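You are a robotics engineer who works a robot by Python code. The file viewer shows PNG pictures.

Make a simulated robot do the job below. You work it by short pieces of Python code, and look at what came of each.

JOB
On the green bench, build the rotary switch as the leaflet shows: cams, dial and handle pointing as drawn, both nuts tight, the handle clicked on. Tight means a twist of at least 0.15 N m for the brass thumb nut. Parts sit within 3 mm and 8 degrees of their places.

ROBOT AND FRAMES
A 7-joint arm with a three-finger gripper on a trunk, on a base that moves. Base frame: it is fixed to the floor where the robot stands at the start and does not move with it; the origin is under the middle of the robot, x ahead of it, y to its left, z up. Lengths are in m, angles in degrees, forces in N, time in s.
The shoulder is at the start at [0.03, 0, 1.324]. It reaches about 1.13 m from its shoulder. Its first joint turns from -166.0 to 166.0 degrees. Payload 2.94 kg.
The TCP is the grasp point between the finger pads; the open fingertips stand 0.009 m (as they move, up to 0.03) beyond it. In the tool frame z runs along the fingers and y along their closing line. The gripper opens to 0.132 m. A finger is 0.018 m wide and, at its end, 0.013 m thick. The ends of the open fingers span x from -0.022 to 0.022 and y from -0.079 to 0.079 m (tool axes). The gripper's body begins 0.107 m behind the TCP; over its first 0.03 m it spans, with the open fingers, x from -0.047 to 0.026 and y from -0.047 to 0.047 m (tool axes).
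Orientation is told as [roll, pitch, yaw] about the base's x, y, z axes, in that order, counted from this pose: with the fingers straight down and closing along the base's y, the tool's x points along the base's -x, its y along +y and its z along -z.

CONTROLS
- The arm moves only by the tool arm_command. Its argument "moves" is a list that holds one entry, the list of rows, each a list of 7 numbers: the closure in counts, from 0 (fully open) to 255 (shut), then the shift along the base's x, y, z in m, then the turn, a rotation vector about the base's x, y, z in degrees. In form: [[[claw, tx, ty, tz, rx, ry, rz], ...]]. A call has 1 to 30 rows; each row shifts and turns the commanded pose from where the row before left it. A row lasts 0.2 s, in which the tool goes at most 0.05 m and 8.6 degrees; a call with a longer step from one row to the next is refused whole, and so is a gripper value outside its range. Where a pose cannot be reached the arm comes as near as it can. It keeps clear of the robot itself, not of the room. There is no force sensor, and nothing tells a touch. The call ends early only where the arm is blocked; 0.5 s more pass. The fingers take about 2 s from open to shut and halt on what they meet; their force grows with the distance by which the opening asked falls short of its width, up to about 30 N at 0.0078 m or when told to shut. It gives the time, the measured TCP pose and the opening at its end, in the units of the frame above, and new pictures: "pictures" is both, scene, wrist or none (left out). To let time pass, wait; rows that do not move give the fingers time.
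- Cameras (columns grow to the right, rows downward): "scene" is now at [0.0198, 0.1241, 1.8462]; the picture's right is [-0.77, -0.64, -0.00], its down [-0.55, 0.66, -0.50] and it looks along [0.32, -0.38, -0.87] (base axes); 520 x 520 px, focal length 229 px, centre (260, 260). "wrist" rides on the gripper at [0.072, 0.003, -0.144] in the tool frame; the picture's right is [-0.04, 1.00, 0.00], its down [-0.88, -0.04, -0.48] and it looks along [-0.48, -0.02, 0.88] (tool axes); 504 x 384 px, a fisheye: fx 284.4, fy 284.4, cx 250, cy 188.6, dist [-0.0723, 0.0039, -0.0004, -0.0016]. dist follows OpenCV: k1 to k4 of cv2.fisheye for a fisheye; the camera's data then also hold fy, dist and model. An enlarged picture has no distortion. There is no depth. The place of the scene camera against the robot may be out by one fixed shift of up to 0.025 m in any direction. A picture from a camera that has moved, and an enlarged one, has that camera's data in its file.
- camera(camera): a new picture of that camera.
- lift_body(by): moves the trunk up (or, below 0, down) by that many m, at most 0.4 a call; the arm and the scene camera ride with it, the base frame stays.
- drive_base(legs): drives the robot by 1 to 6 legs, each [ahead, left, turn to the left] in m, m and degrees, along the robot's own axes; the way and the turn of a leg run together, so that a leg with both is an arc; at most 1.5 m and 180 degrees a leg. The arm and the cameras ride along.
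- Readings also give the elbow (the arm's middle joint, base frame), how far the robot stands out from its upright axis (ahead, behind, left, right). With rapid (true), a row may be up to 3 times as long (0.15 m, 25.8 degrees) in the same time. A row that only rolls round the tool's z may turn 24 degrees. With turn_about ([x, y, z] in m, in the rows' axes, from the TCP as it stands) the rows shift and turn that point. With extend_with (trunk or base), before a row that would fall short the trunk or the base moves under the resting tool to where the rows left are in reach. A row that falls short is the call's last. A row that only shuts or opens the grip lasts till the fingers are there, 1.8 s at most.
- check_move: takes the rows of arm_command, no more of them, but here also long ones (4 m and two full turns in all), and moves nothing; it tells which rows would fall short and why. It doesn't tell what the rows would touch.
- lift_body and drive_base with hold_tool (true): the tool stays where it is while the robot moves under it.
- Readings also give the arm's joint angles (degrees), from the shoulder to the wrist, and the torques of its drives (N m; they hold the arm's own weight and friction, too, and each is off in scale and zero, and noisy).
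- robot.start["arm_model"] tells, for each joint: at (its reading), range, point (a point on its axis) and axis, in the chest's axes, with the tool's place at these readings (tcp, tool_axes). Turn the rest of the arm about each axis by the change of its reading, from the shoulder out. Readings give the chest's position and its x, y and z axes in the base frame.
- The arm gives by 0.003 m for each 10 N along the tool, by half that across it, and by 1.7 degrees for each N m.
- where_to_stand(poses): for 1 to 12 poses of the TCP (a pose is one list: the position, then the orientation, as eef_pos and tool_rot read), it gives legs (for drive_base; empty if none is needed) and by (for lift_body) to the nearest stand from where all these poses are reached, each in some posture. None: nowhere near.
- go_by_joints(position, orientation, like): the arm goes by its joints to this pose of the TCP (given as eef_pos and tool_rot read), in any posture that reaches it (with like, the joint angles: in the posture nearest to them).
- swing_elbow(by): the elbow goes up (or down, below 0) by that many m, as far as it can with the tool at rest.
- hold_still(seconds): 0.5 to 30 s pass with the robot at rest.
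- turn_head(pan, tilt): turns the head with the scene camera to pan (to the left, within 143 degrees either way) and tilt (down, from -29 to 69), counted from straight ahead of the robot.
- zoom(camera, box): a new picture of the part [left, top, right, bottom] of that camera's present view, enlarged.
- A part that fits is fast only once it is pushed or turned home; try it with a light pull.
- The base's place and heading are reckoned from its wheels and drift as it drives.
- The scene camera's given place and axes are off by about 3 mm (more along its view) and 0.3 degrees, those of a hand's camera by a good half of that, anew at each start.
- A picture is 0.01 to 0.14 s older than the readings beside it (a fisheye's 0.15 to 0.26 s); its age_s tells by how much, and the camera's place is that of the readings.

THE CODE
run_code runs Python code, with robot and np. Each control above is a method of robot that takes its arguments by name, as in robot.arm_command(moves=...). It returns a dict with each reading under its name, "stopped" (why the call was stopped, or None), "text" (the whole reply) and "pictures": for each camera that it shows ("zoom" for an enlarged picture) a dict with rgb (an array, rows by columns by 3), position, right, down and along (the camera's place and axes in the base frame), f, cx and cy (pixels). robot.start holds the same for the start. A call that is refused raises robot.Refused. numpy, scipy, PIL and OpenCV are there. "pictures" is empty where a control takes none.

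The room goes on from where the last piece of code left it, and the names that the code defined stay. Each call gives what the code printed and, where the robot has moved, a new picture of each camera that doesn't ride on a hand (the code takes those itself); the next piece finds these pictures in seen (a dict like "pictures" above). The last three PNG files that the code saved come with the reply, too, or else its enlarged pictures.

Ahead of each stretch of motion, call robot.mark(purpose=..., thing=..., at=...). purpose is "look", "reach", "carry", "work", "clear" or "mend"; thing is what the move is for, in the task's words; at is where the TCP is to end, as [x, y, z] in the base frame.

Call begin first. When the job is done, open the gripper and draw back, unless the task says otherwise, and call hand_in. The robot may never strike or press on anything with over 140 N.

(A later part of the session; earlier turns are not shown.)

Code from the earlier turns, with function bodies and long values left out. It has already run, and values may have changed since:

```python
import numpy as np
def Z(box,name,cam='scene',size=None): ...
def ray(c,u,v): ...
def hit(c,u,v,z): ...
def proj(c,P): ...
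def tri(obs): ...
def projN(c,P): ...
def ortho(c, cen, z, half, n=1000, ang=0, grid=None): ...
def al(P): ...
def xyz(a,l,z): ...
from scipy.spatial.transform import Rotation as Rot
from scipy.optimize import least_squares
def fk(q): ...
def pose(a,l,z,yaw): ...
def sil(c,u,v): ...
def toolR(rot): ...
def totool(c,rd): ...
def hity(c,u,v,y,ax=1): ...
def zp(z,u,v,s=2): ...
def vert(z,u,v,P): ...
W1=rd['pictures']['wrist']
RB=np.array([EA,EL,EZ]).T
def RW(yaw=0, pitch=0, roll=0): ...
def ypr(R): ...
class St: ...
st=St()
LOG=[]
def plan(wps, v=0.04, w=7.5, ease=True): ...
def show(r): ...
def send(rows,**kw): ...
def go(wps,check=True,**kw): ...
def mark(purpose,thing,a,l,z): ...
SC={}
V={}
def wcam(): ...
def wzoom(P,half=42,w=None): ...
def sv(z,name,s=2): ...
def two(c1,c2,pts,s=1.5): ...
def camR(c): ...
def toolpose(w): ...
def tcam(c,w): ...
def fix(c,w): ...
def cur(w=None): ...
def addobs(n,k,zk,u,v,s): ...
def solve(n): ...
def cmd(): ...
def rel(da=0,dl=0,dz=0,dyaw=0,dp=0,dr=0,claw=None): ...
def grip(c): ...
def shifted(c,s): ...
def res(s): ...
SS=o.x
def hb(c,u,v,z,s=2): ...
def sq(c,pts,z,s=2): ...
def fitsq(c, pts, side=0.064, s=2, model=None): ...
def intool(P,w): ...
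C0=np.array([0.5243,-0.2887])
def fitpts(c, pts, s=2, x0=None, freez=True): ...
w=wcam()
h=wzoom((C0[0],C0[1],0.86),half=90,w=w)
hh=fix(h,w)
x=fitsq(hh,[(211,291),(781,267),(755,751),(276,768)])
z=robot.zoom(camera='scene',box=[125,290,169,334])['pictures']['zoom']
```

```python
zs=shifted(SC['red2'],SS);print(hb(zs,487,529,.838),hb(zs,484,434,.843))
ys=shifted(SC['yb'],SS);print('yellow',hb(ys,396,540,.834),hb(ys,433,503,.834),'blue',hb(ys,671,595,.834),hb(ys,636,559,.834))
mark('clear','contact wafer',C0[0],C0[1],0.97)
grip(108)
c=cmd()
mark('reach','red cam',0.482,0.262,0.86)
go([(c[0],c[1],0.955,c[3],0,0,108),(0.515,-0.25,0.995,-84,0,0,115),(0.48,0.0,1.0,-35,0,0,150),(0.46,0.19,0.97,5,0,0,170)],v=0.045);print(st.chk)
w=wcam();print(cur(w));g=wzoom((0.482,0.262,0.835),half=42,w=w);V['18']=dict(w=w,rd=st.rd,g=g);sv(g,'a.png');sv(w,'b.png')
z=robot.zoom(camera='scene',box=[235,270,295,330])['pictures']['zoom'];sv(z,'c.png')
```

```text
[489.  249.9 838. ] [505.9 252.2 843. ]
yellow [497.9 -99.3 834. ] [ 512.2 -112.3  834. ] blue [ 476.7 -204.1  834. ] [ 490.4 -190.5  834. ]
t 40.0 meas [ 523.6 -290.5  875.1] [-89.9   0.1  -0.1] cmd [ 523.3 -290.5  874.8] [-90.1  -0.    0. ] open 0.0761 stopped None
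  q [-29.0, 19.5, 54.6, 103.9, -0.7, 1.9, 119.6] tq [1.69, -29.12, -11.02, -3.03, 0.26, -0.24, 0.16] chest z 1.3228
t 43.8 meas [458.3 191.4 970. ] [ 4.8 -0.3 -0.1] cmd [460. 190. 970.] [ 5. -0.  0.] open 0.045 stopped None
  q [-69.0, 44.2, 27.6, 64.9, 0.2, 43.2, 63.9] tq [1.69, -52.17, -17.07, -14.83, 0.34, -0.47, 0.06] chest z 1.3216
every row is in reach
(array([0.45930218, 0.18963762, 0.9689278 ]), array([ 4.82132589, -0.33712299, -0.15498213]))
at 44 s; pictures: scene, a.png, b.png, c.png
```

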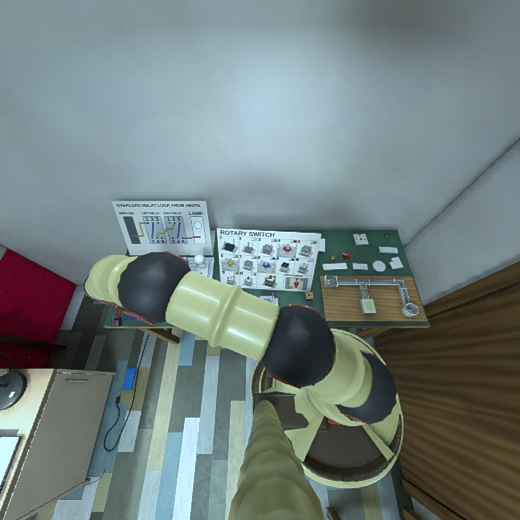

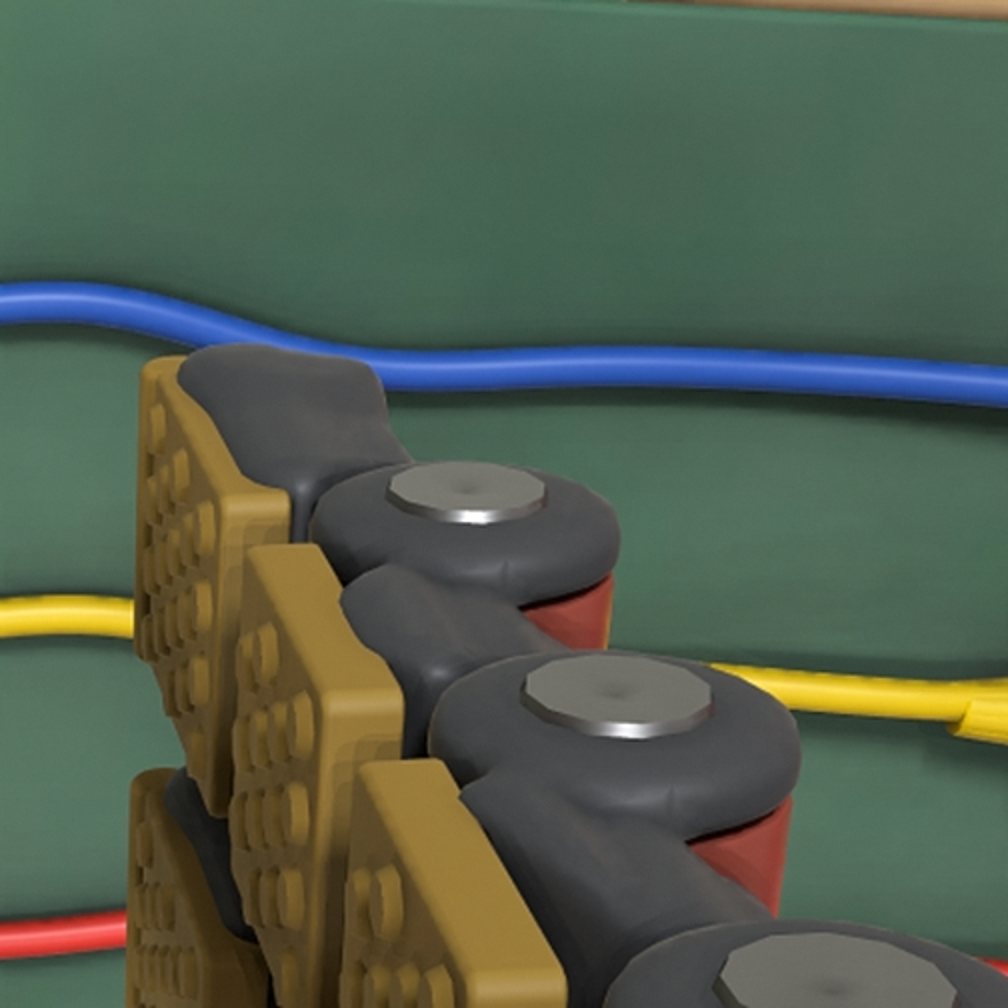

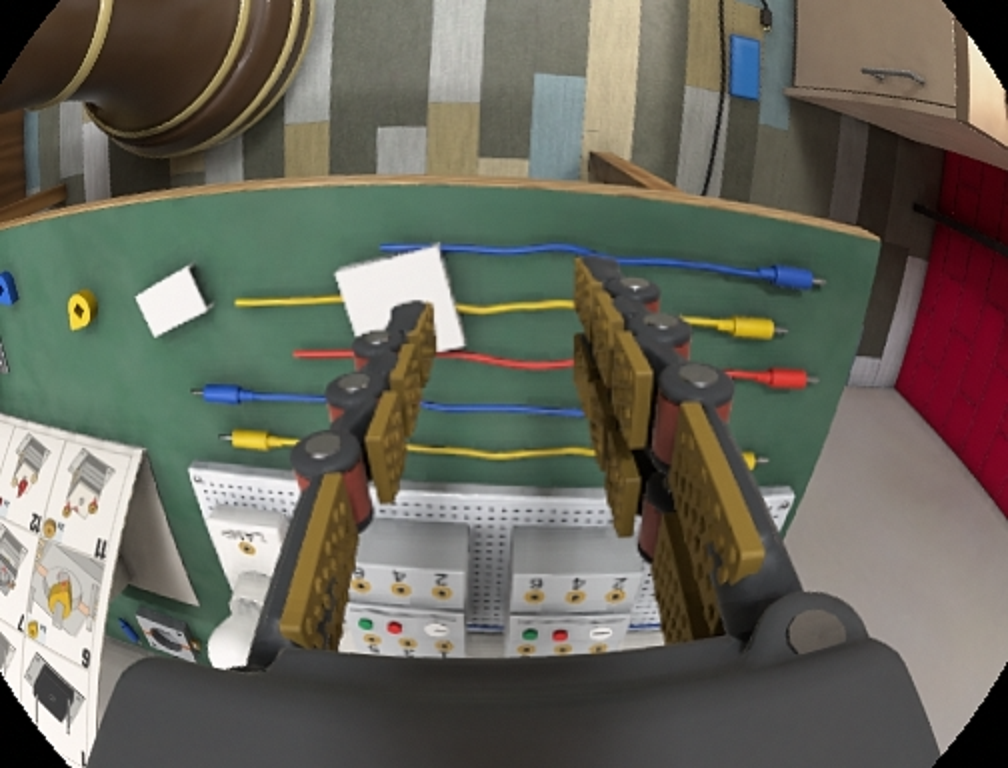

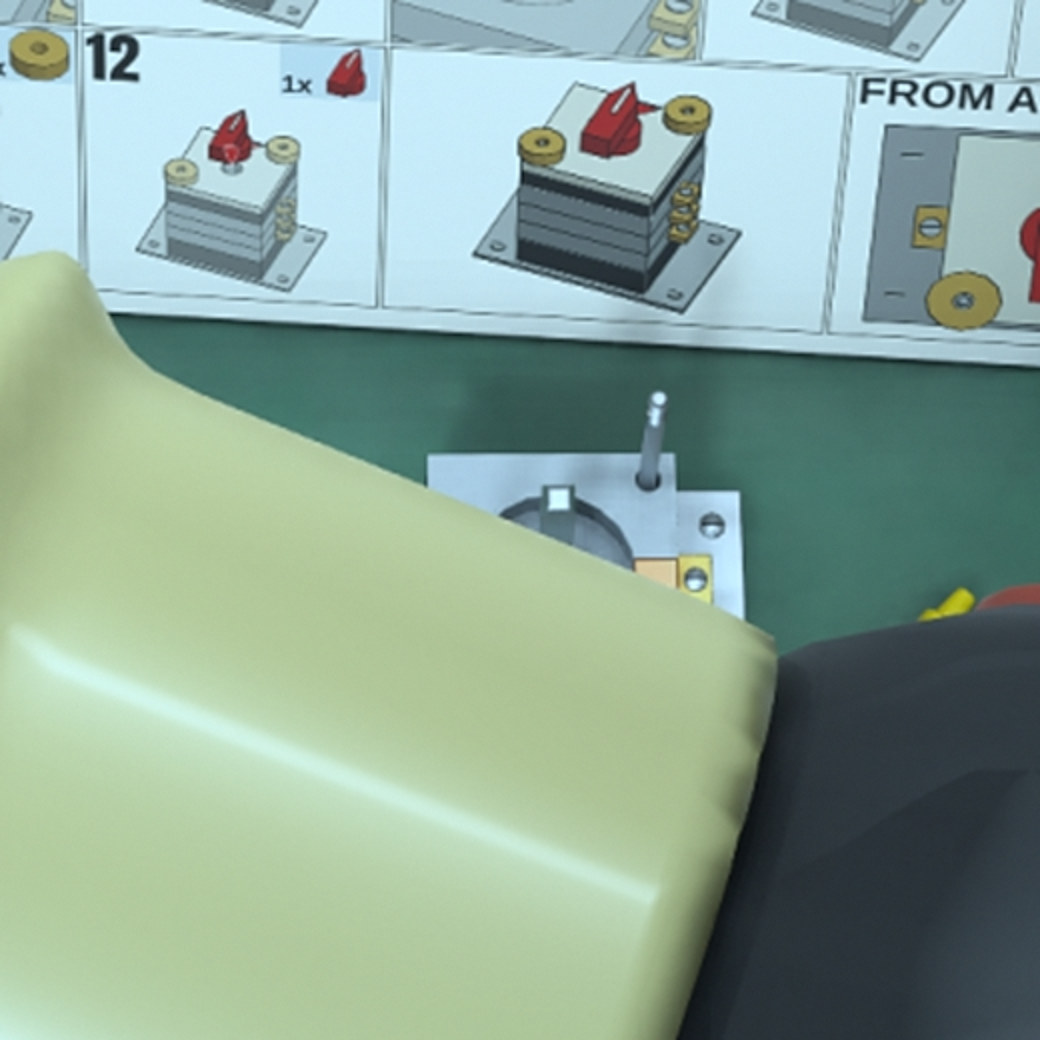

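```python
go([(0.478,0.251,0.925,22,0,0,170)],v=0.035)
w=wcam();print(cur(w));g=wzoom((0.487,0.251,0.835),half=42,w=w);V['19']=dict(w=w,rd=st.rd,g=g);sv(g,'a.png')
for n in ['blue']: print(solve(n))
o=ortho(fix(V['5']['w'],V['5']['w']),xyz(0.477,-0.203,0),0.8335,0.03,n=600,ang=-23.2)
o2=ortho(fix(V['2']['base'],V['2']['w']),xyz(0.477,-0.203,0),0.8335,0.03,n=600,ang=-23.2)
sv(np.hstack([o,o2]),'b.png',1)
```

```text
t 44.9 meas [479.1 251.1 923.7] [21.8 -0.4 -0.1] cmd [478. 251. 925.] [22. -0.  0.] open 0.045 stopped None
  q [-69.2, 58.9, 21.3, 50.5, 0.3, 49.2, 47.1] tq [1.62, -57.12, -17.67, -14.74, 0.4, -0.32, 0.13] chest z 1.3222
(array([0.47990245, 0.25001535, 0.92275806]), array([21.79394663, -0.39460415, -0.18426801]))
(array([ 0.47821887, -0.20162855,  0.83228556]), [0.0008, 0.0002, 0.0007])
at 45 s; pictures: scene, a.png, b.png
```

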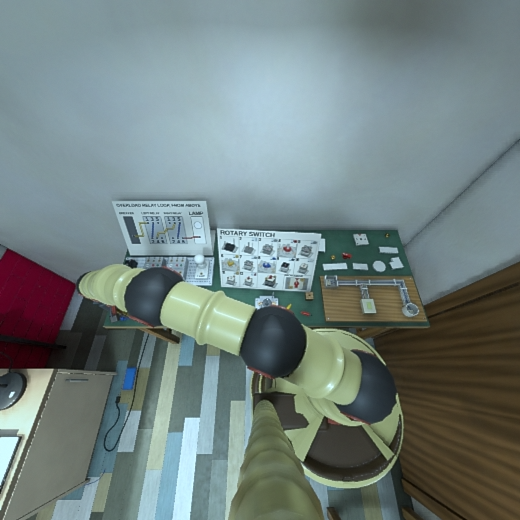

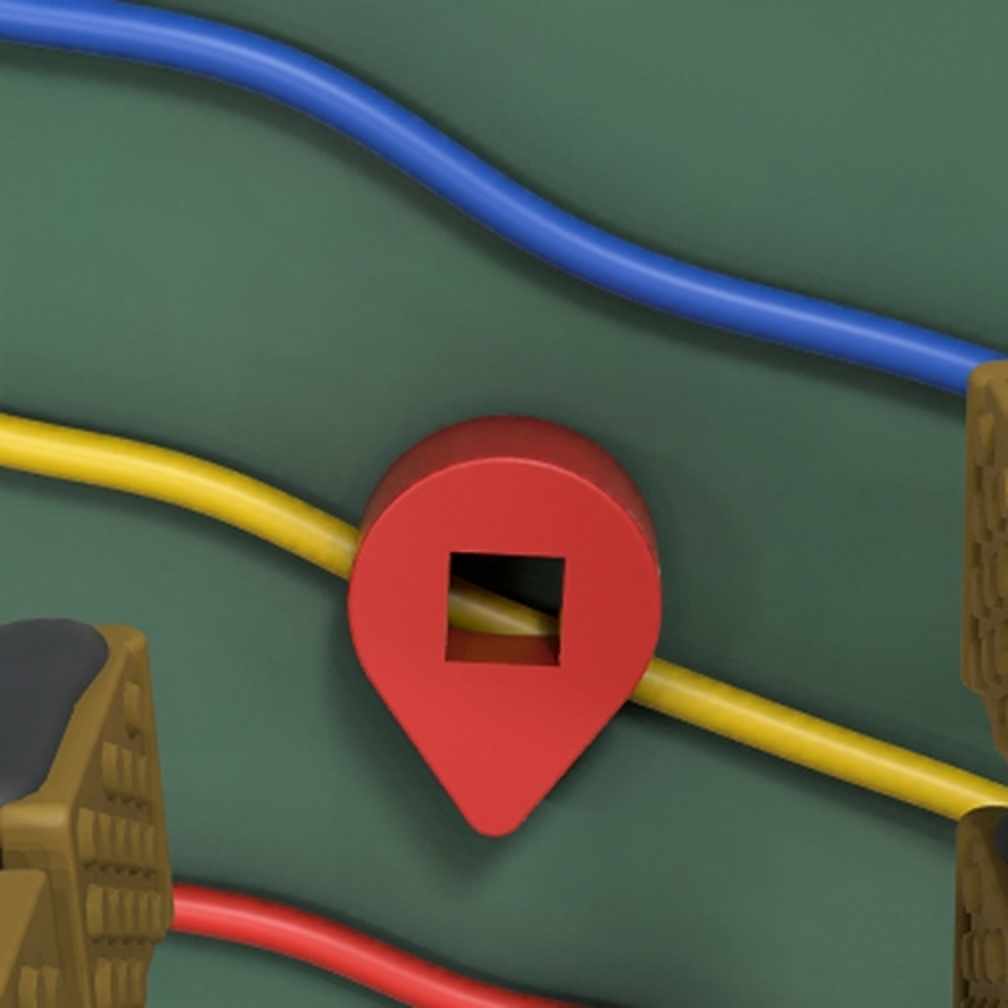

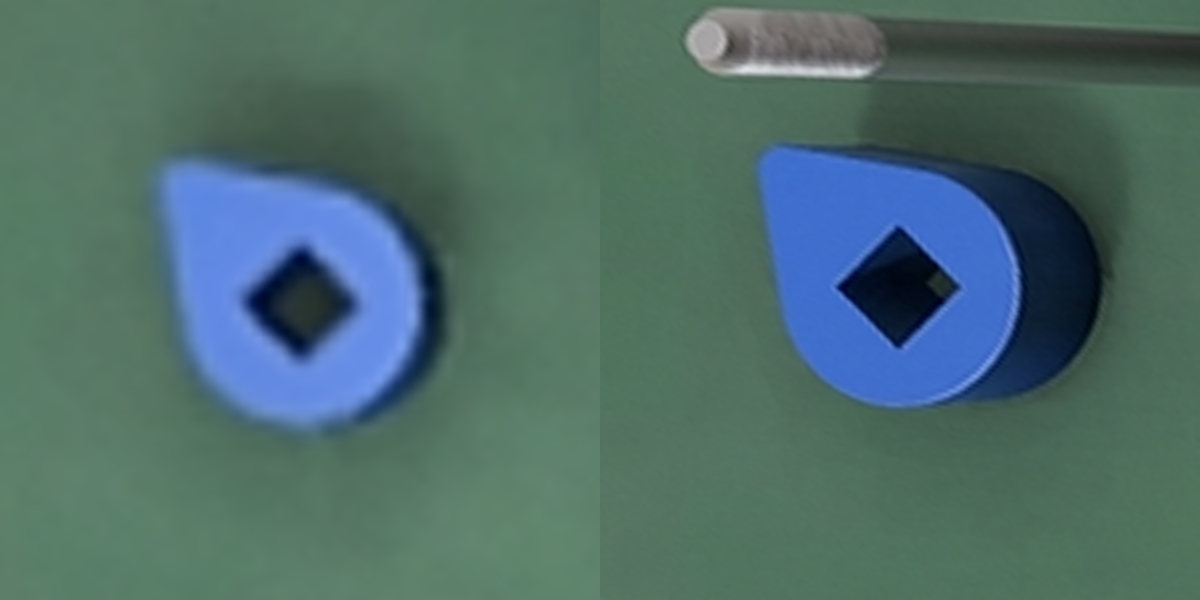

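```python
def camoutline(R=12.,rn=2.,dn=17.1):
    ph=np.arccos((R-rn)/dn);t=np.linspace(ph,2*np.pi-ph,200);t2=np.linspace(-ph,ph,30)
    A=np.c_[R*np.cos(t),R*np.sin(t)];B=np.c_[dn+rn*np.cos(t2),rn*np.sin(t2)]
    return np.vstack([A,B,A[:1]])/1000
CO=camoutline();CH=np.array([[-1,-1],[-1,1],[1,1],[1,-1]])*0.0044
def pd(p,L):
    a=L[:-1];d=L[1:]-a;t=np.clip(((p-a)*d).sum(1)/((d*d).sum(1)+1e-12),0,1);q=a+t[:,None]*d;e=p-q;i=np.argmin((e*e).sum(1))
    return np.sign(d[i,0]*e[i,1]-d[i,1]*e[i,0])*np.linalg.norm(e[i])
def fitcam(c,corners,top,bot,x0,s=2,flat=False,th=0.010):
    U=lambda L:np.array([zp(c,u,v_,s)[1:] for u,v_ in L]).reshape(-1,2)
    uc,ut,ub=U(corners),U(top),U(bot)
    def mp(x,M,z):
        R=Rot.from_euler('ZYX',x[3:6],degrees=True).as_matrix();return projN(c,(np.c_[M,np.full(len(M),z)]@R.T+x[:3]/1000)@RB.T)
    def rs(x):
        h=mp(x,CH,0);T=mp(x,CO,0);B=mp(x,CO,-th)
        r=[(h[np.argmin(np.linalg.norm(h-u,axis=1))]-u) for u in uc]
        return np.r_[np.ravel(r),[pd(u,T) for u in ut],[pd(u,B) for u in ub],x[4:6]*(10 if flat else 0.01)]
    o=least_squares(rs,np.array(x0,float));print('cam',o.x.round(2),'rms',np.sqrt((o.fun**2).mean()).round(2));return o.x
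gb=fix(g,w)
args=([(451,551),(566,558),(559,666),(445,660)],[(496,837),(348,600),(661,600),(505,458),(420,748),(580,753),(395,497),(615,500),(370,672),(640,676)],[(508,415),(440,431),(578,433)],[487,251,836,22,0,0])
xr=fitcam(gb,*args);xr2=fitcam(gb,*args,flat=True)
print('lead',hb(gb,300,535,.826),hb(gb,750,718,.826),'dia',hb(gb,900,750,.826)-hb(gb,885,792,.826))
print(vert(zs,487,529,RB@xr[:3]/1000))
```

```text
cam [4.9531e+02 2.5141e+02 8.3294e+02 1.6380e+01 7.0000e-01 1.2400e+00] rms 0.59
cam [4.9536e+02 2.5144e+02 8.3271e+02 1.6290e+01 1.0000e-02 1.0000e-02] rms 0.65
lead [497.3 235.1 826. ] [500.  273.8 826. ] dia [-3.8 -0.2  0. ]
[0.491  0.2537 0.8304]
at 45 s; pictures: none, as the robot has not moved
```

```python
rows,F=plan([rel(0.014,0.001,-0.035,dyaw=13,claw=178),rel(0.0152,0.001,-0.0675,dyaw=14.5,claw=184)],v=0.025);send(rows+[[230,0,0,0,0,0,0]]);st.yaw=F[-1][3]
w=wcam();print(cur(w));g=wzoom((0.4953,0.2514,0.833),half=45,w=w);V['20']=dict(w=w,rd=st.rd,g=g);sv(g,'a.png')
```

```text
t 47.0 meas [492.8 252.  855.3] [36.5 -0.3 -0.1] cmd [493.2 252.  857.5] [36.5 -0.   0. ] open 0.0235 stopped None
  q [-68.3, 67.6, 20.0, 44.6, 0.1, 47.6, 31.7] tq [1.1, -56.5, -17.63, -14.79, 0.28, -0.35, 0.1] chest z 1.3222
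(array([0.49312457, 0.25137782, 0.85465569]), array([ 3.65597168e+01, -3.05772591e-01,  7.54921845e-03]))
at 47 s; pictures: scene, a.png
```

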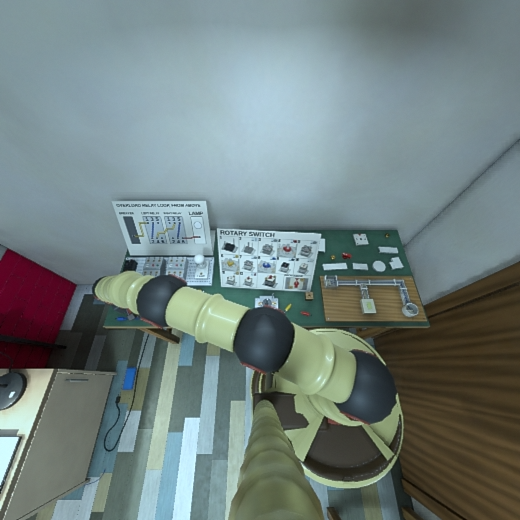

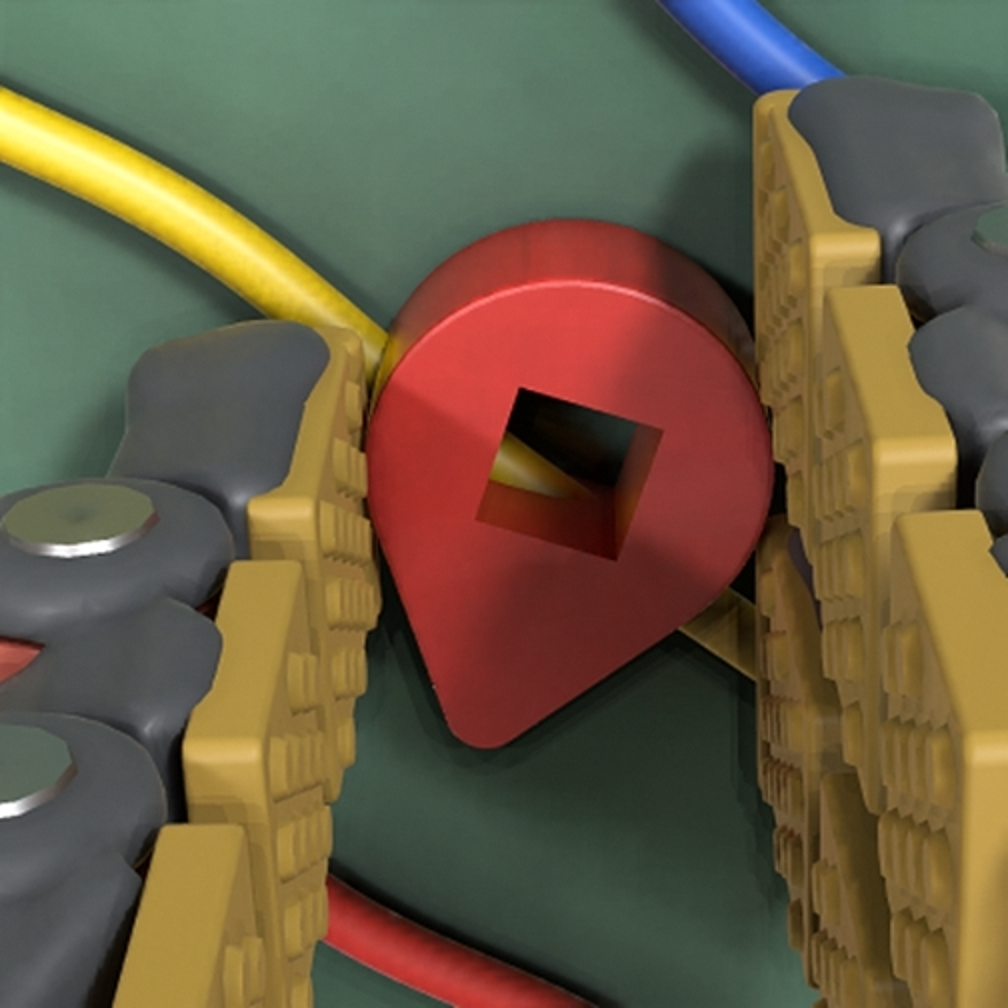

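```python
gb=fix(g,w)
xr=fitcam(gb,[(521,387),(664,432),(616,561),(475,519)],[(485,749),(367,470),(570,281),(430,335),(700,330),(420,650),(620,672),(772,480),(730,585)],[(570,219),(480,241),(660,243)],[494,251,833,16,0,0])
print(intool(xr[:3]/1000,w),'nose rel',xr[3]-cur(w)[1][0])
mark('carry','red cam',0.5235,-0.2895,0.895)
c=cmd()
go([(c[0],c[1],0.89,c[3],0,0,230),(0.49,0.17,0.96,48,0,0,230),(0.51,-0.18,1.0,100,0,0,230),(0.5235,-0.2895,0.992,110,0,0,230)],v=0.045);print(st.chk)
w=wcam();print(cur(w));g=wzoom((0.5235,-0.2895,0.935),half=50,w=w);V['21']=dict(w=w,rd=st.rd,g=g,h=wzoom((0.5235,-0.2895,0.88),half=80,w=w));sv(g,'a.png');sv(V['21']['h'],'b.png')
```

```text
cam [4.9284e+02 2.5149e+02 8.3340e+02 1.6390e+01 1.3300e+00 2.6000e-01] rms 0.89
[ 0.04918801  0.25520224 21.25626095] nose rel -20.171595803974974
t 50.5 meas [ 523.3 -288.8  991.8] [ 1.101e+02 -1.000e-01  1.000e-01] cmd [ 523.5 -289.5  992. ] [110.  -0.   0.] open 0.0235 stopped None
  q [-29.3, 4.4, 47.5, 114.2, -0.2, 14.0, -80.6] tq [2.1, -25.11, -12.56, -6.56, 0.55, -0.29, -0.12] chest z 1.3231
every row is in reach
(array([ 0.52396901, -0.28744822,  0.99026342]), array([110.0482758 ,  -0.13223368,   0.17488351]))
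at 50 s; pictures: scene, a.png, b.png
```

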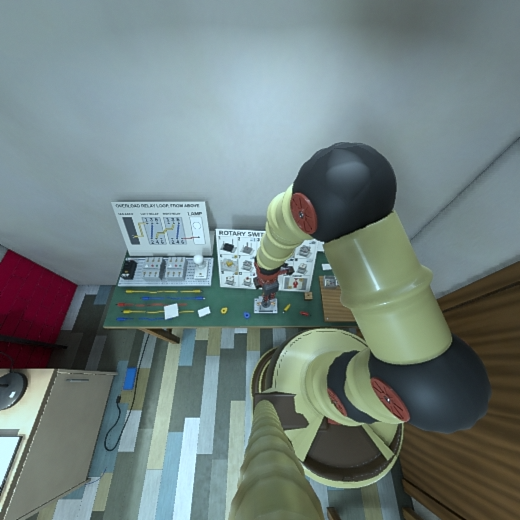

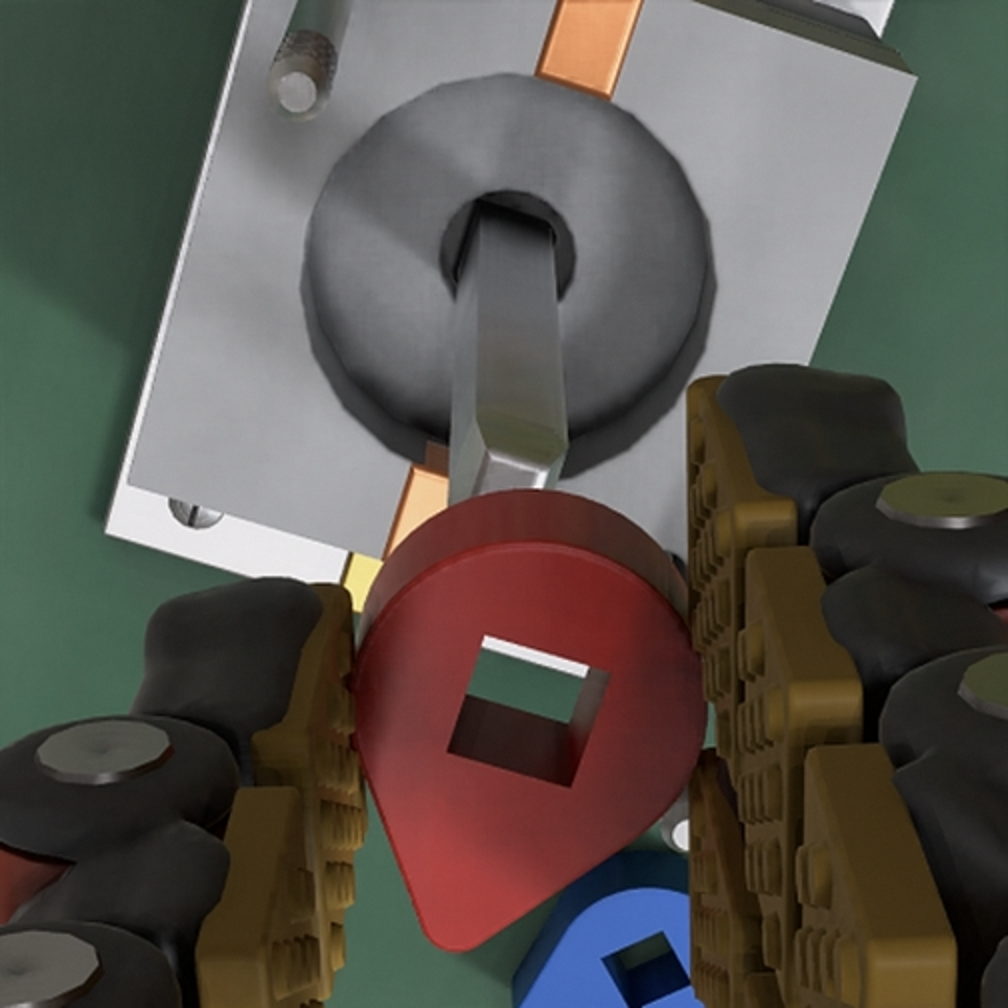

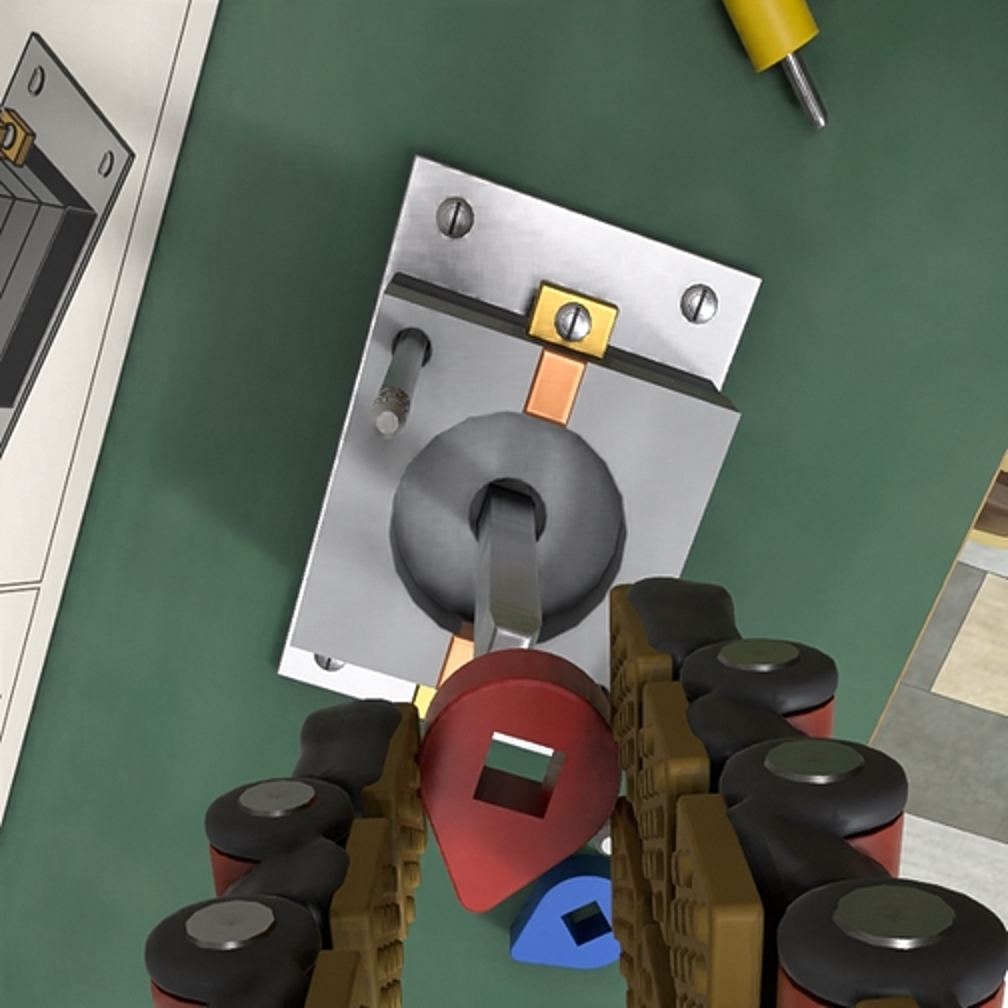

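```python
gb=fix(g,w);hh=fix(V['21']['h'],w)
xr=fitcam(gb,[(484,635),(610,671),(570,787),(447,751)],[(455,953),(355,705),(535,542),(410,590),(655,590),(395,872),(580,882),(707,715),(670,812)],[(535,489),(450,511),(620,509)],[523.5,-288,969,90,0,0],flat=True)
x=fitsq(hh,[(741,414),(383,293),(289,646)])
for zz in (.9225,.9245):
    A,B=hb(gb,490,452,zz),hb(gb,552,466,zz);print(zz,'top near edge',A,B,'rod',hb(gb,297,91,zz)-[25,-25,0],'rod2',hb(gb,681,835,zz)+[25,-25,0])
print('shoulder',hb(gb,478,418,.9175),hb(gb,567,440,.9175),'foot',hb(gb,481,201,.847),hb(gb,553,221,.847))
```

```text
cam [ 5.2374e+02 -2.8788e+02  9.6932e+02  8.9660e+01  2.0000e-02  0.0000e+00] rms 1.42
square [ 524.8  -288.1   861.82] ang -0.19 res px 0.13
0.9225 top near edge [ 527.2 -289.8  922.5] [ 522.  -290.2  922.5] rod [ 524.8 -287.6  922.5] rod2 [ 525.8 -286.8  922.5]
0.9245 top near edge [ 527.3 -290.4  924.5] [ 522.2 -290.8  924.5] rod [ 524.8 -288.   924.5] rod2 [ 526.3 -287.7  924.5]
shoulder [ 528.5 -290.8  917.5] [ 520.9 -291.2  917.5] foot [ 529.  -292.4  847. ] [ 521.1 -292.7  847. ]
at 50 s; pictures: none, as the robot has not moved
```

```python
go([rel(0.001,0.0005,-0.033,dyaw=1.2)],v=0.02)
w=wcam();print(cur(w));g=wzoom((0.5245,-0.288,0.925),half=50,w=w);V['22']=dict(w=w,rd=st.rd,g=g);sv(g,'a.png')
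```

```text
t 51.4 meas [ 522.2 -289.1  957.3] [ 1.112e+02 -0.000e+00  1.000e-01] cmd [ 524.5 -289.   959. ] [111.2  -0.    0. ] open 0.0235 stopped None
  q [-29.1, 8.4, 49.9, 111.6, 0.4, 9.9, -82.5] tq [1.69, -27.5, -11.23, -5.36, 0.17, -0.13, 0.1] chest z 1.3231
(array([ 0.52398086, -0.288753  ,  0.95826316]), array([1.11142677e+02, 1.86812343e-02, 3.26539401e-02]))
at 51 s; pictures: scene, a.png
```

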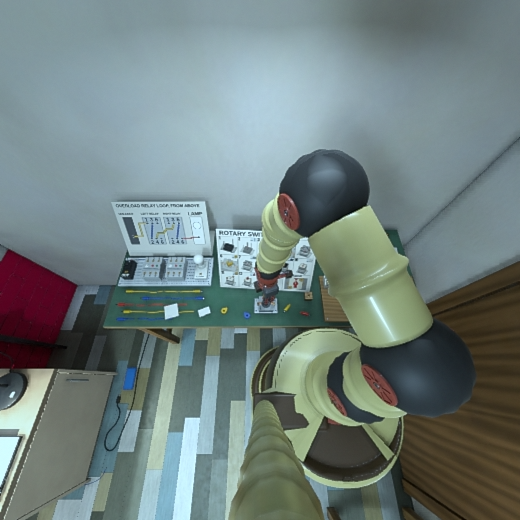

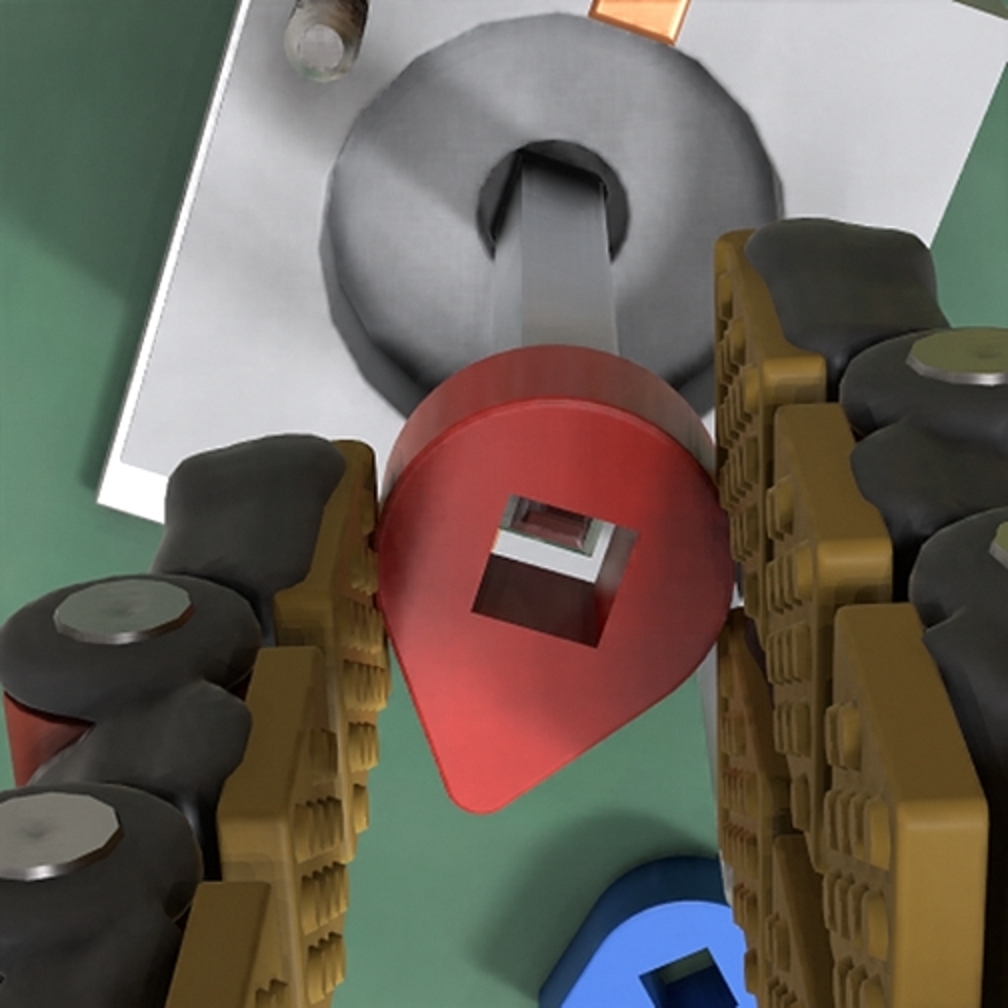

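```python
gb=fix(g,w);p,R=toolpose(w);cc=al(p+R@np.array([0.0,0.0002,0.0212]));print(cc*1000)
print('hole',np.mean([hb(gb,u,v_,cc[2]) for u,v_ in [(511,493),(638,531),(598,647),(472,610)]],0))
for zz in (.9225,.9245):
    print('far edge',hb(gb,509,531,zz),hb(gb,585,554,zz),'rod',hb(gb,322,46,zz)-[25,-25,0])
```

```text
[ 523.78056568 -288.82304656  937.06328325]
hole [ 523.75 -289.05  937.1 ]
far edge [ 525.7 -285.   922.5] [ 520.  -285.1  922.5] rod [ 523.  -288.4  922.5]
far edge [ 525.9 -285.8  924.5] [ 520.3 -285.9  924.5] rod [ 523.1 -288.9  924.5]
at 51 s; pictures: none, as the robot has not moved
```

```python
go([rel(-0.0006,0.0006,-0.002),rel(-0.0006,0.0006,-0.015)],v=0.004)
w=wcam();print(cur(w));g=wzoom((0.5245,-0.288,0.915),half=50,w=w);V['23']=dict(w=w,rd=st.rd,g=g);sv(g,'a.png')
```

```text
t 52.8 meas [ 523.3 -287.6  942.4] [111.2  -0.    0. ] cmd [ 523.9 -288.4  944. ] [111.2  -0.    0. ] open 0.0235 stopped None
  q [-29.2, 10.3, 50.9, 110.3, 0.4, 8.3, -82.4] tq [1.8, -28.76, -11.2, -4.26, 0.19, -0.2, 0.06] chest z 1.323
(array([ 0.5246699 , -0.28748148,  0.94285461]), array([1.11154783e+02, 1.49410607e-02, 9.20702657e-02]))
at 53 s; pictures: scene, a.png
```

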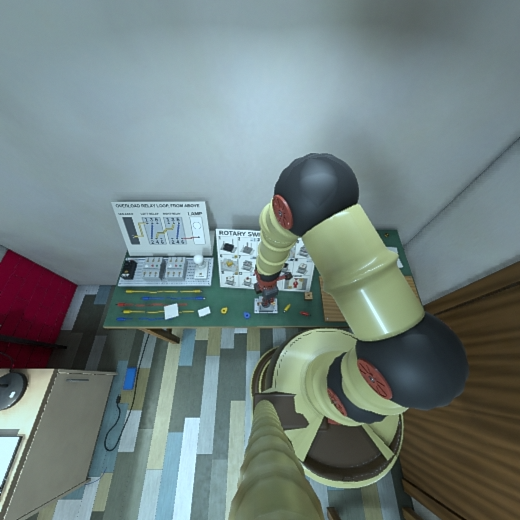

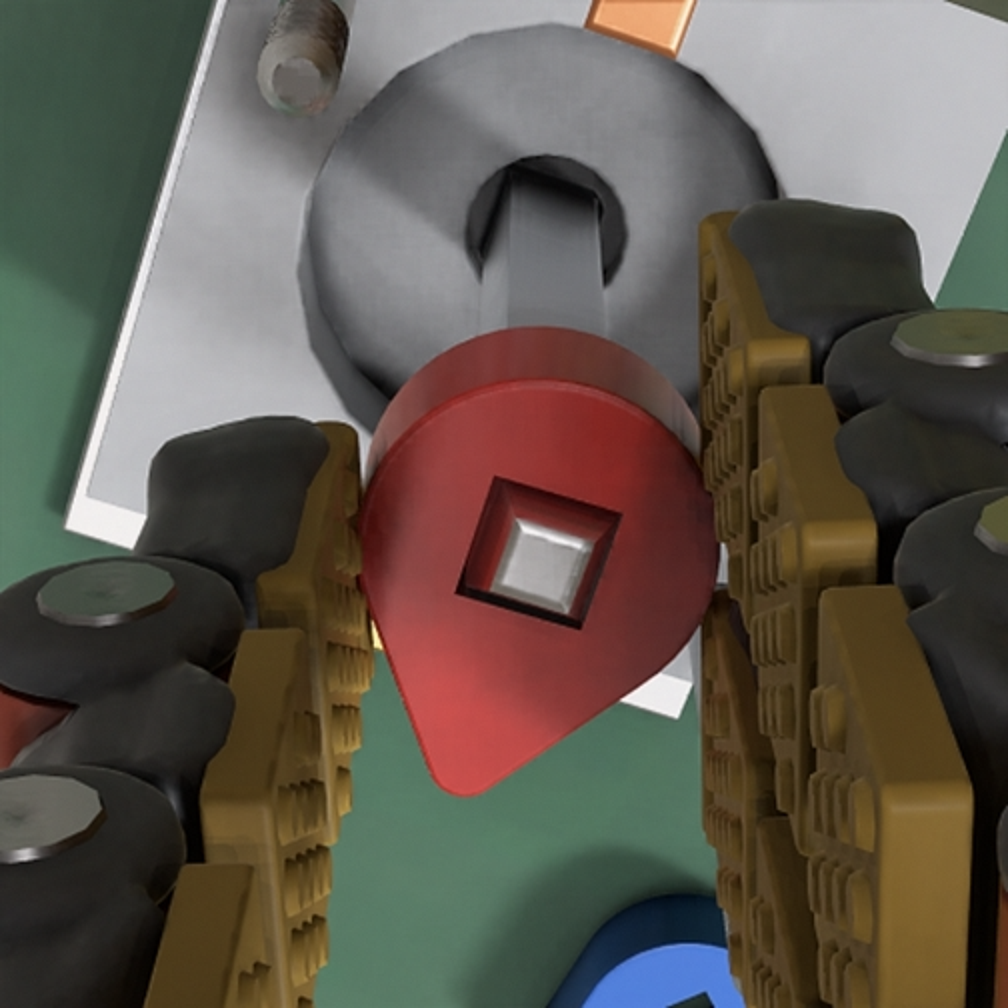

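```python
rows,F=plan([rel(-0.0002,0,-0.049)],v=0.014);send(rows)
mark('clear','red cam',0.5237,-0.2884,0.97)
grip(192)
w=wcam();print(cur(w));g=wzoom((0.5245,-0.288,0.865),half=65,w=w);V['24']=dict(w=w,rd=st.rd,g=g);sv(g,'a.png')
```

```text
t 54.2 meas [ 524.1 -288.2  893.4] [111.2  -0.    0. ] cmd [ 523.7 -288.4  895. ] [111.2  -0.    0. ] open 0.0235 stopped None
  q [-29.1, 16.6, 54.0, 105.5, 1.4, 3.7, -83.5] tq [0.94, -30.01, -10.16, -1.74, 0.23, -0.37, 0.17] chest z 1.323
t 55.1 meas [ 524.  -288.3  893.9] [ 1.112e+02 -0.000e+00  1.000e-01] cmd [ 523.7 -288.4  895. ] [111.2  -0.    0. ] open 0.0316 stopped None
  q [-29.1, 16.6, 53.9, 105.6, 0.9, 3.8, -83.0] tq [1.78, -28.94, -11.13, -3.01, 0.23, -0.39, 0.15] chest z 1.323
(array([ 0.52476663, -0.28720399,  0.894013  ]), array([ 1.11129391e+02, -1.72839237e-02,  1.04320439e-01]))
at 55 s; pictures: scene, a.png
```

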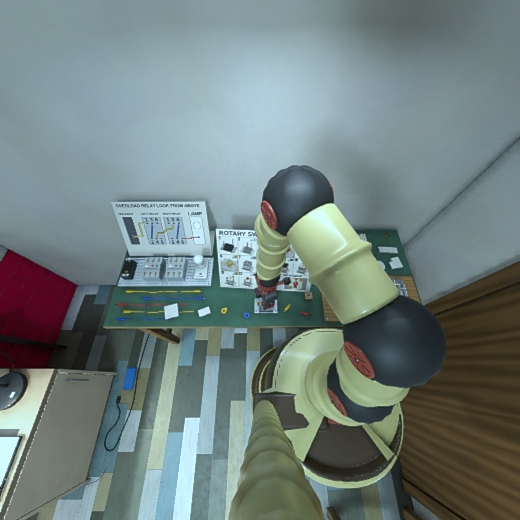

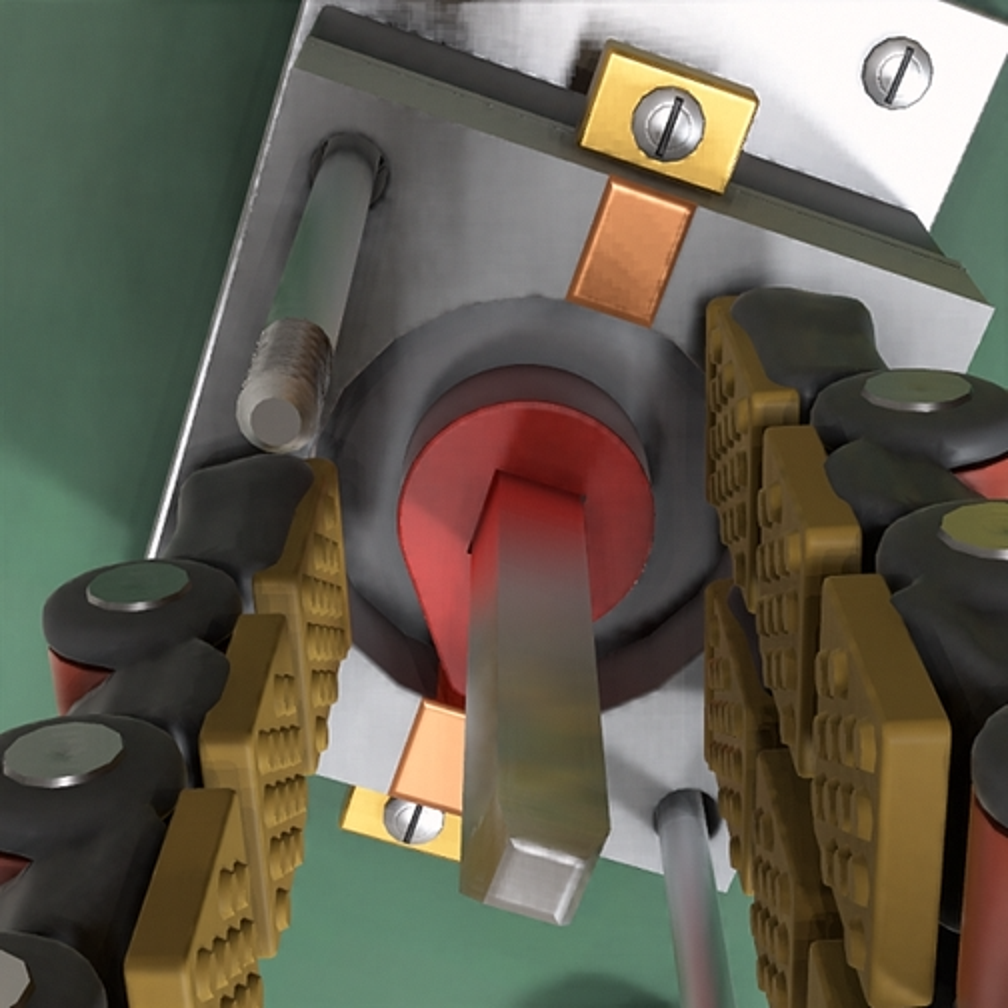

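```python
gb=fix(g,w)
fitcam(gb,[(497,470),(585,498),(469,552)],[(398,520),(654,520),(527,401),(440,437),(615,435),(420,620),(620,600)],[(527,365),(470,379),(590,381)],[524,-288,860,90,0,0],flat=True)
for c,e,cl,r_ in LOG:
    print((c*1000).round(),e.round(),cl,r_['stands out'],'ahead ext',round(r_['stands out'][0]-(c[0]-0.176),3),'left ext',round(r_['stands out'][2]-(c[1]+0.468),3),'right ext',round(r_['stands out'][3]+(c[1]+0.468),3))
z=robot.zoom(camera='scene',box=[225,205,325,305])['pictures']['zoom'];sv(z,'a.png')
```

```text
cam [ 5.2398e+02 -2.8569e+02  8.6093e+02  8.8950e+01  1.0000e-02 -1.0000e-02] rms 0.9
[ 500. -640. 1060.] [-0. -0.  0.] 160 [0.387, 0.286, 0.27, 0.27] ahead ext 0.063 left ext 0.442 right ext 0.098
[ 560. -493. 1030.] [-0. -0.  0.] 178 [0.437, 0.286, 0.272, 0.27] ahead ext 0.053 left ext 0.297 right ext 0.245
[ 570. -484.  917.] [ 0. -0.  0.] 196 [0.44, 0.286, 0.272, 0.27] ahead ext 0.046 left ext 0.288 right ext 0.254
[ 570. -483.  917.] [ 0. -0.  0.] 255 [0.442, 0.286, 0.272, 0.27] ahead ext 0.048 left ext 0.287 right ext 0.255
[ 532. -288.  977.] [ 0. -0.  0.] 255 [0.418, 0.286, 0.276, 0.27] ahead ext 0.062 left ext 0.096 right ext 0.45
[ 530. -286.  936.] [ 0. -0.  0.] 255 [0.414, 0.286, 0.276, 0.27] ahead ext 0.06 left ext 0.094 right ext 0.452
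[ 530. -288.  932.] [ 0. -0.  0.] 255 [0.414, 0.286, 0.275, 0.27] ahead ext 0.06 left ext 0.095 right ext 0.45
[ 530. -288.  938.] [ 0. -0.  0.] 255 [0.414, 0.286, 0.275, 0.27] ahead ext 0.06 left ext 0.095 right ext 0.45
[ 530. -289.  922.] [ 0. -0.  0.] 255 [0.413, 0.286, 0.276, 0.27] ahead ext 0.059 left ext 0.097 right ext 0.449
[ 530. -289.  916.] [ 0. -0.  0.] 255 [0.414, 0.286, 0.275, 0.27] ahead ext 0.06 left ext 0.096 right ext 0.449
[ 530. -289.  916.] [ 0. -0.  0.] 205 [0.414, 0.286, 0.275, 0.27] ahead ext 0.06 left ext 0.096 right ext 0.449
[ 800. -660. 1060.] [ 0. -0.  0.] 90 [0.688, 0.286, 0.27, 0.27] ahead ext 0.064 left ext 0.462 right ext 0.078
[ 870. -691.  895.] [-44.  -0.   0.] 90 [0.757, 0.286, 0.27, 0.283] ahead ext 0.063 left ext 0.493 right ext 0.06
[ 868. -691.  855.] [-44.  -0.   0.] 160 [0.754, 0.286, 0.27, 0.282] ahead ext 0.062 left ext 0.493 right ext 0.059
[ 524. -289.  985.] [-90.  -0.   0.] 160 [0.408, 0.286, 0.275, 0.27] ahead ext 0.06 left ext 0.096 right ext 0.449
[ 524. -291.  959.] [-90.  -0.   0.] 160 [0.407, 0.286, 0.275, 0.27] ahead ext 0.059 left ext 0.098 right ext 0.447
[ 523. -291.  946.] [-90.  -0.   0.] 160 [0.407, 0.286, 0.275, 0.27] ahead ext 0.06 left ext 0.098 right ext 0.448
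[ 523. -291.  875.] [-90.  -0.   0.] 160 [0.412, 0.286, 0.275, 0.27] ahead ext 0.065 left ext 0.098 right ext 0.448
[ 523. -291.  875.] [-90.  -0.   0.] 108 [0.412, 0.286, 0.275, 0.27] ahead ext 0.065 left ext 0.098 right ext 0.448
[460. 190. 970.] [ 5. -0.  0.] 170 [0.34, 0.286, 0.72, 0.27] ahead ext 0.056 left ext 0.062 right ext 0.928
[478. 251. 925.] [22. -0.  0.] 170 [0.36, 0.286, 0.781, 0.27] ahead ext 0.058 left ext 0.062 right ext 0.989
[493. 252. 858.] [37. -0.  0.] 230 [0.374, 0.286, 0.783, 0.27] ahead ext 0.057 left ext 0.063 right ext 0.99
[ 523. -289.  992.] [110.  -0.   0.] 230 [0.409, 0.286, 0.275, 0.27] ahead ext 0.062 left ext 0.096 right ext 0.449
[ 524. -289.  959.] [111.  -0.   0.] 230 [0.408, 0.286, 0.275, 0.27] ahead ext 0.06 left ext 0.096 right ext 0.449
[ 524. -288.  944.] [111.  -0.   0.] 230 [0.406, 0.286, 0.275, 0.27] ahead ext 0.058 left ext 0.095 right ext 0.45
[ 524. -288.  895.] [111.  -0.   0.] 230 [0.406, 0.286, 0.276, 0.27] ahead ext 0.058 left ext 0.096 right ext 0.45
[ 524. -288.  895.] [111.  -0.   0.] 192 [0.406, 0.286, 0.275, 0.27] ahead ext 0.058 left ext 0.095 right ext 0.45
at 55 s; pictures: a.png
```

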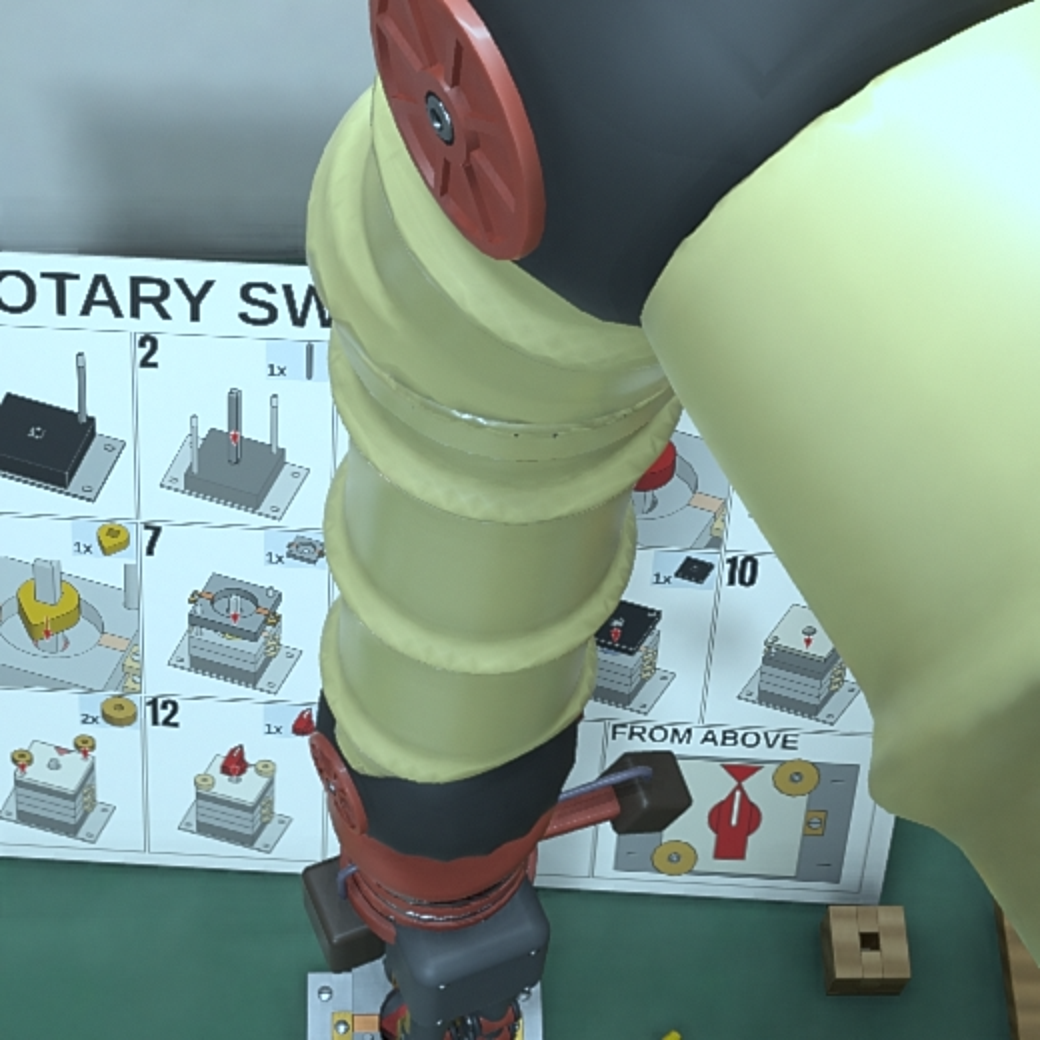

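```python
W1f=fix(W1,W1);print('wall foot',hb(W1f,470,473,0),hb(W1f,700,461,0))
c=cmd()
mark('reach','contact wafer',0.872,-0.457,0.855)
wps=[(c[0],c[1],0.965,c[3],0,0,192),(0.56,-0.33,1.08,85,0,0,160),(0.67,-0.40,1.165,52,0,0,120),(0.80,-0.445,1.16,22,0,0,92),(0.862,-0.457,1.06,12,0,0,92),(0.866,-0.458,0.93,12,0,0,92)]
rows,F=plan(wps,v=0.045);print(len(rows));print((F[:,:4]*[1000,1000,1000,1]).round())
go(wps,check='only',v=0.045)
```

```text
wall foot [  955.1 -1075.5     0. ] [ 958.9 -413.6    0. ]
21
[[ 524. -288.  921.  111.]
 [ 524. -288.  965.  111.]
 [ 529. -295. 1007.  107.]
 [ 538. -306. 1036.   99.]
 [ 548. -318. 1058.   92.]
 [ 560. -330. 1081.   85.]
 [ 578. -345. 1106.   77.]
 [ 601. -361. 1131.   70.]
 [ 628. -378. 1151.   63.]
 [ 656. -393. 1163.   56.]
 [ 684. -406. 1165.   48.]
 [ 714. -418. 1164.   41.]
 [ 744. -429. 1163.   34.]
 [ 778. -439. 1162.   26.]
 [ 815. -448. 1153.   19.]
 [ 842. -453. 1118.   15.]
 [ 859. -456. 1078.   12.]
 [ 863. -457. 1035.   12.]
 [ 865. -458.  991.   12.]
 [ 866. -458.  948.   12.]
 [ 866. -458.  930.   12.]]
21 every row is in reach
at 55 s; pictures: scene
```

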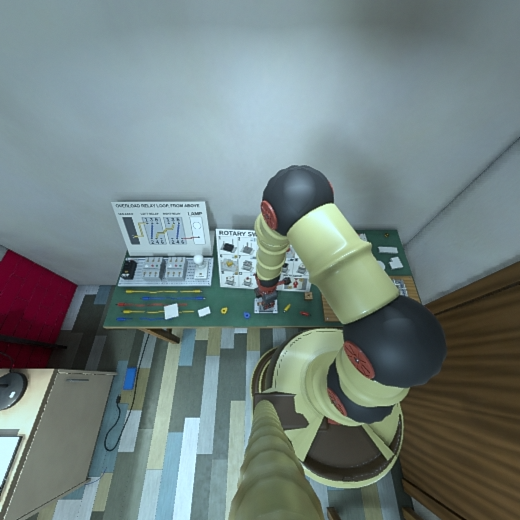

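```python
go(wps,check=False,v=0.045);print(st.rd['stands out'])
w=wcam();print(cur(w));g=wzoom((0.88,-0.455,0.839),half=70,w=w);V['25']=dict(w=w,rd=st.rd,g=g);sv(g,'a.png');sv(w,'b.png')
```

```text
t 59.8 meas [ 868.1 -456.6  929.4] [12.3 -0.1 -0.2] cmd [ 866. -458.  930.] [12. -0.  0.] open 0.084 stopped None
  q [-0.8, 42.8, 30.5, 70.6, -0.4, 35.9, -11.1] tq [0.71, -49.25, -15.58, -11.76, 0.28, -0.33, 0.1] chest z 1.3223
[0.745, 0.286, 0.272, 0.27]
(array([ 0.87091114, -0.45764505,  0.93056738]), array([12.11264158, -0.23399491, -0.28768627]))
at 60 s; pictures: scene, a.png, b.png
```

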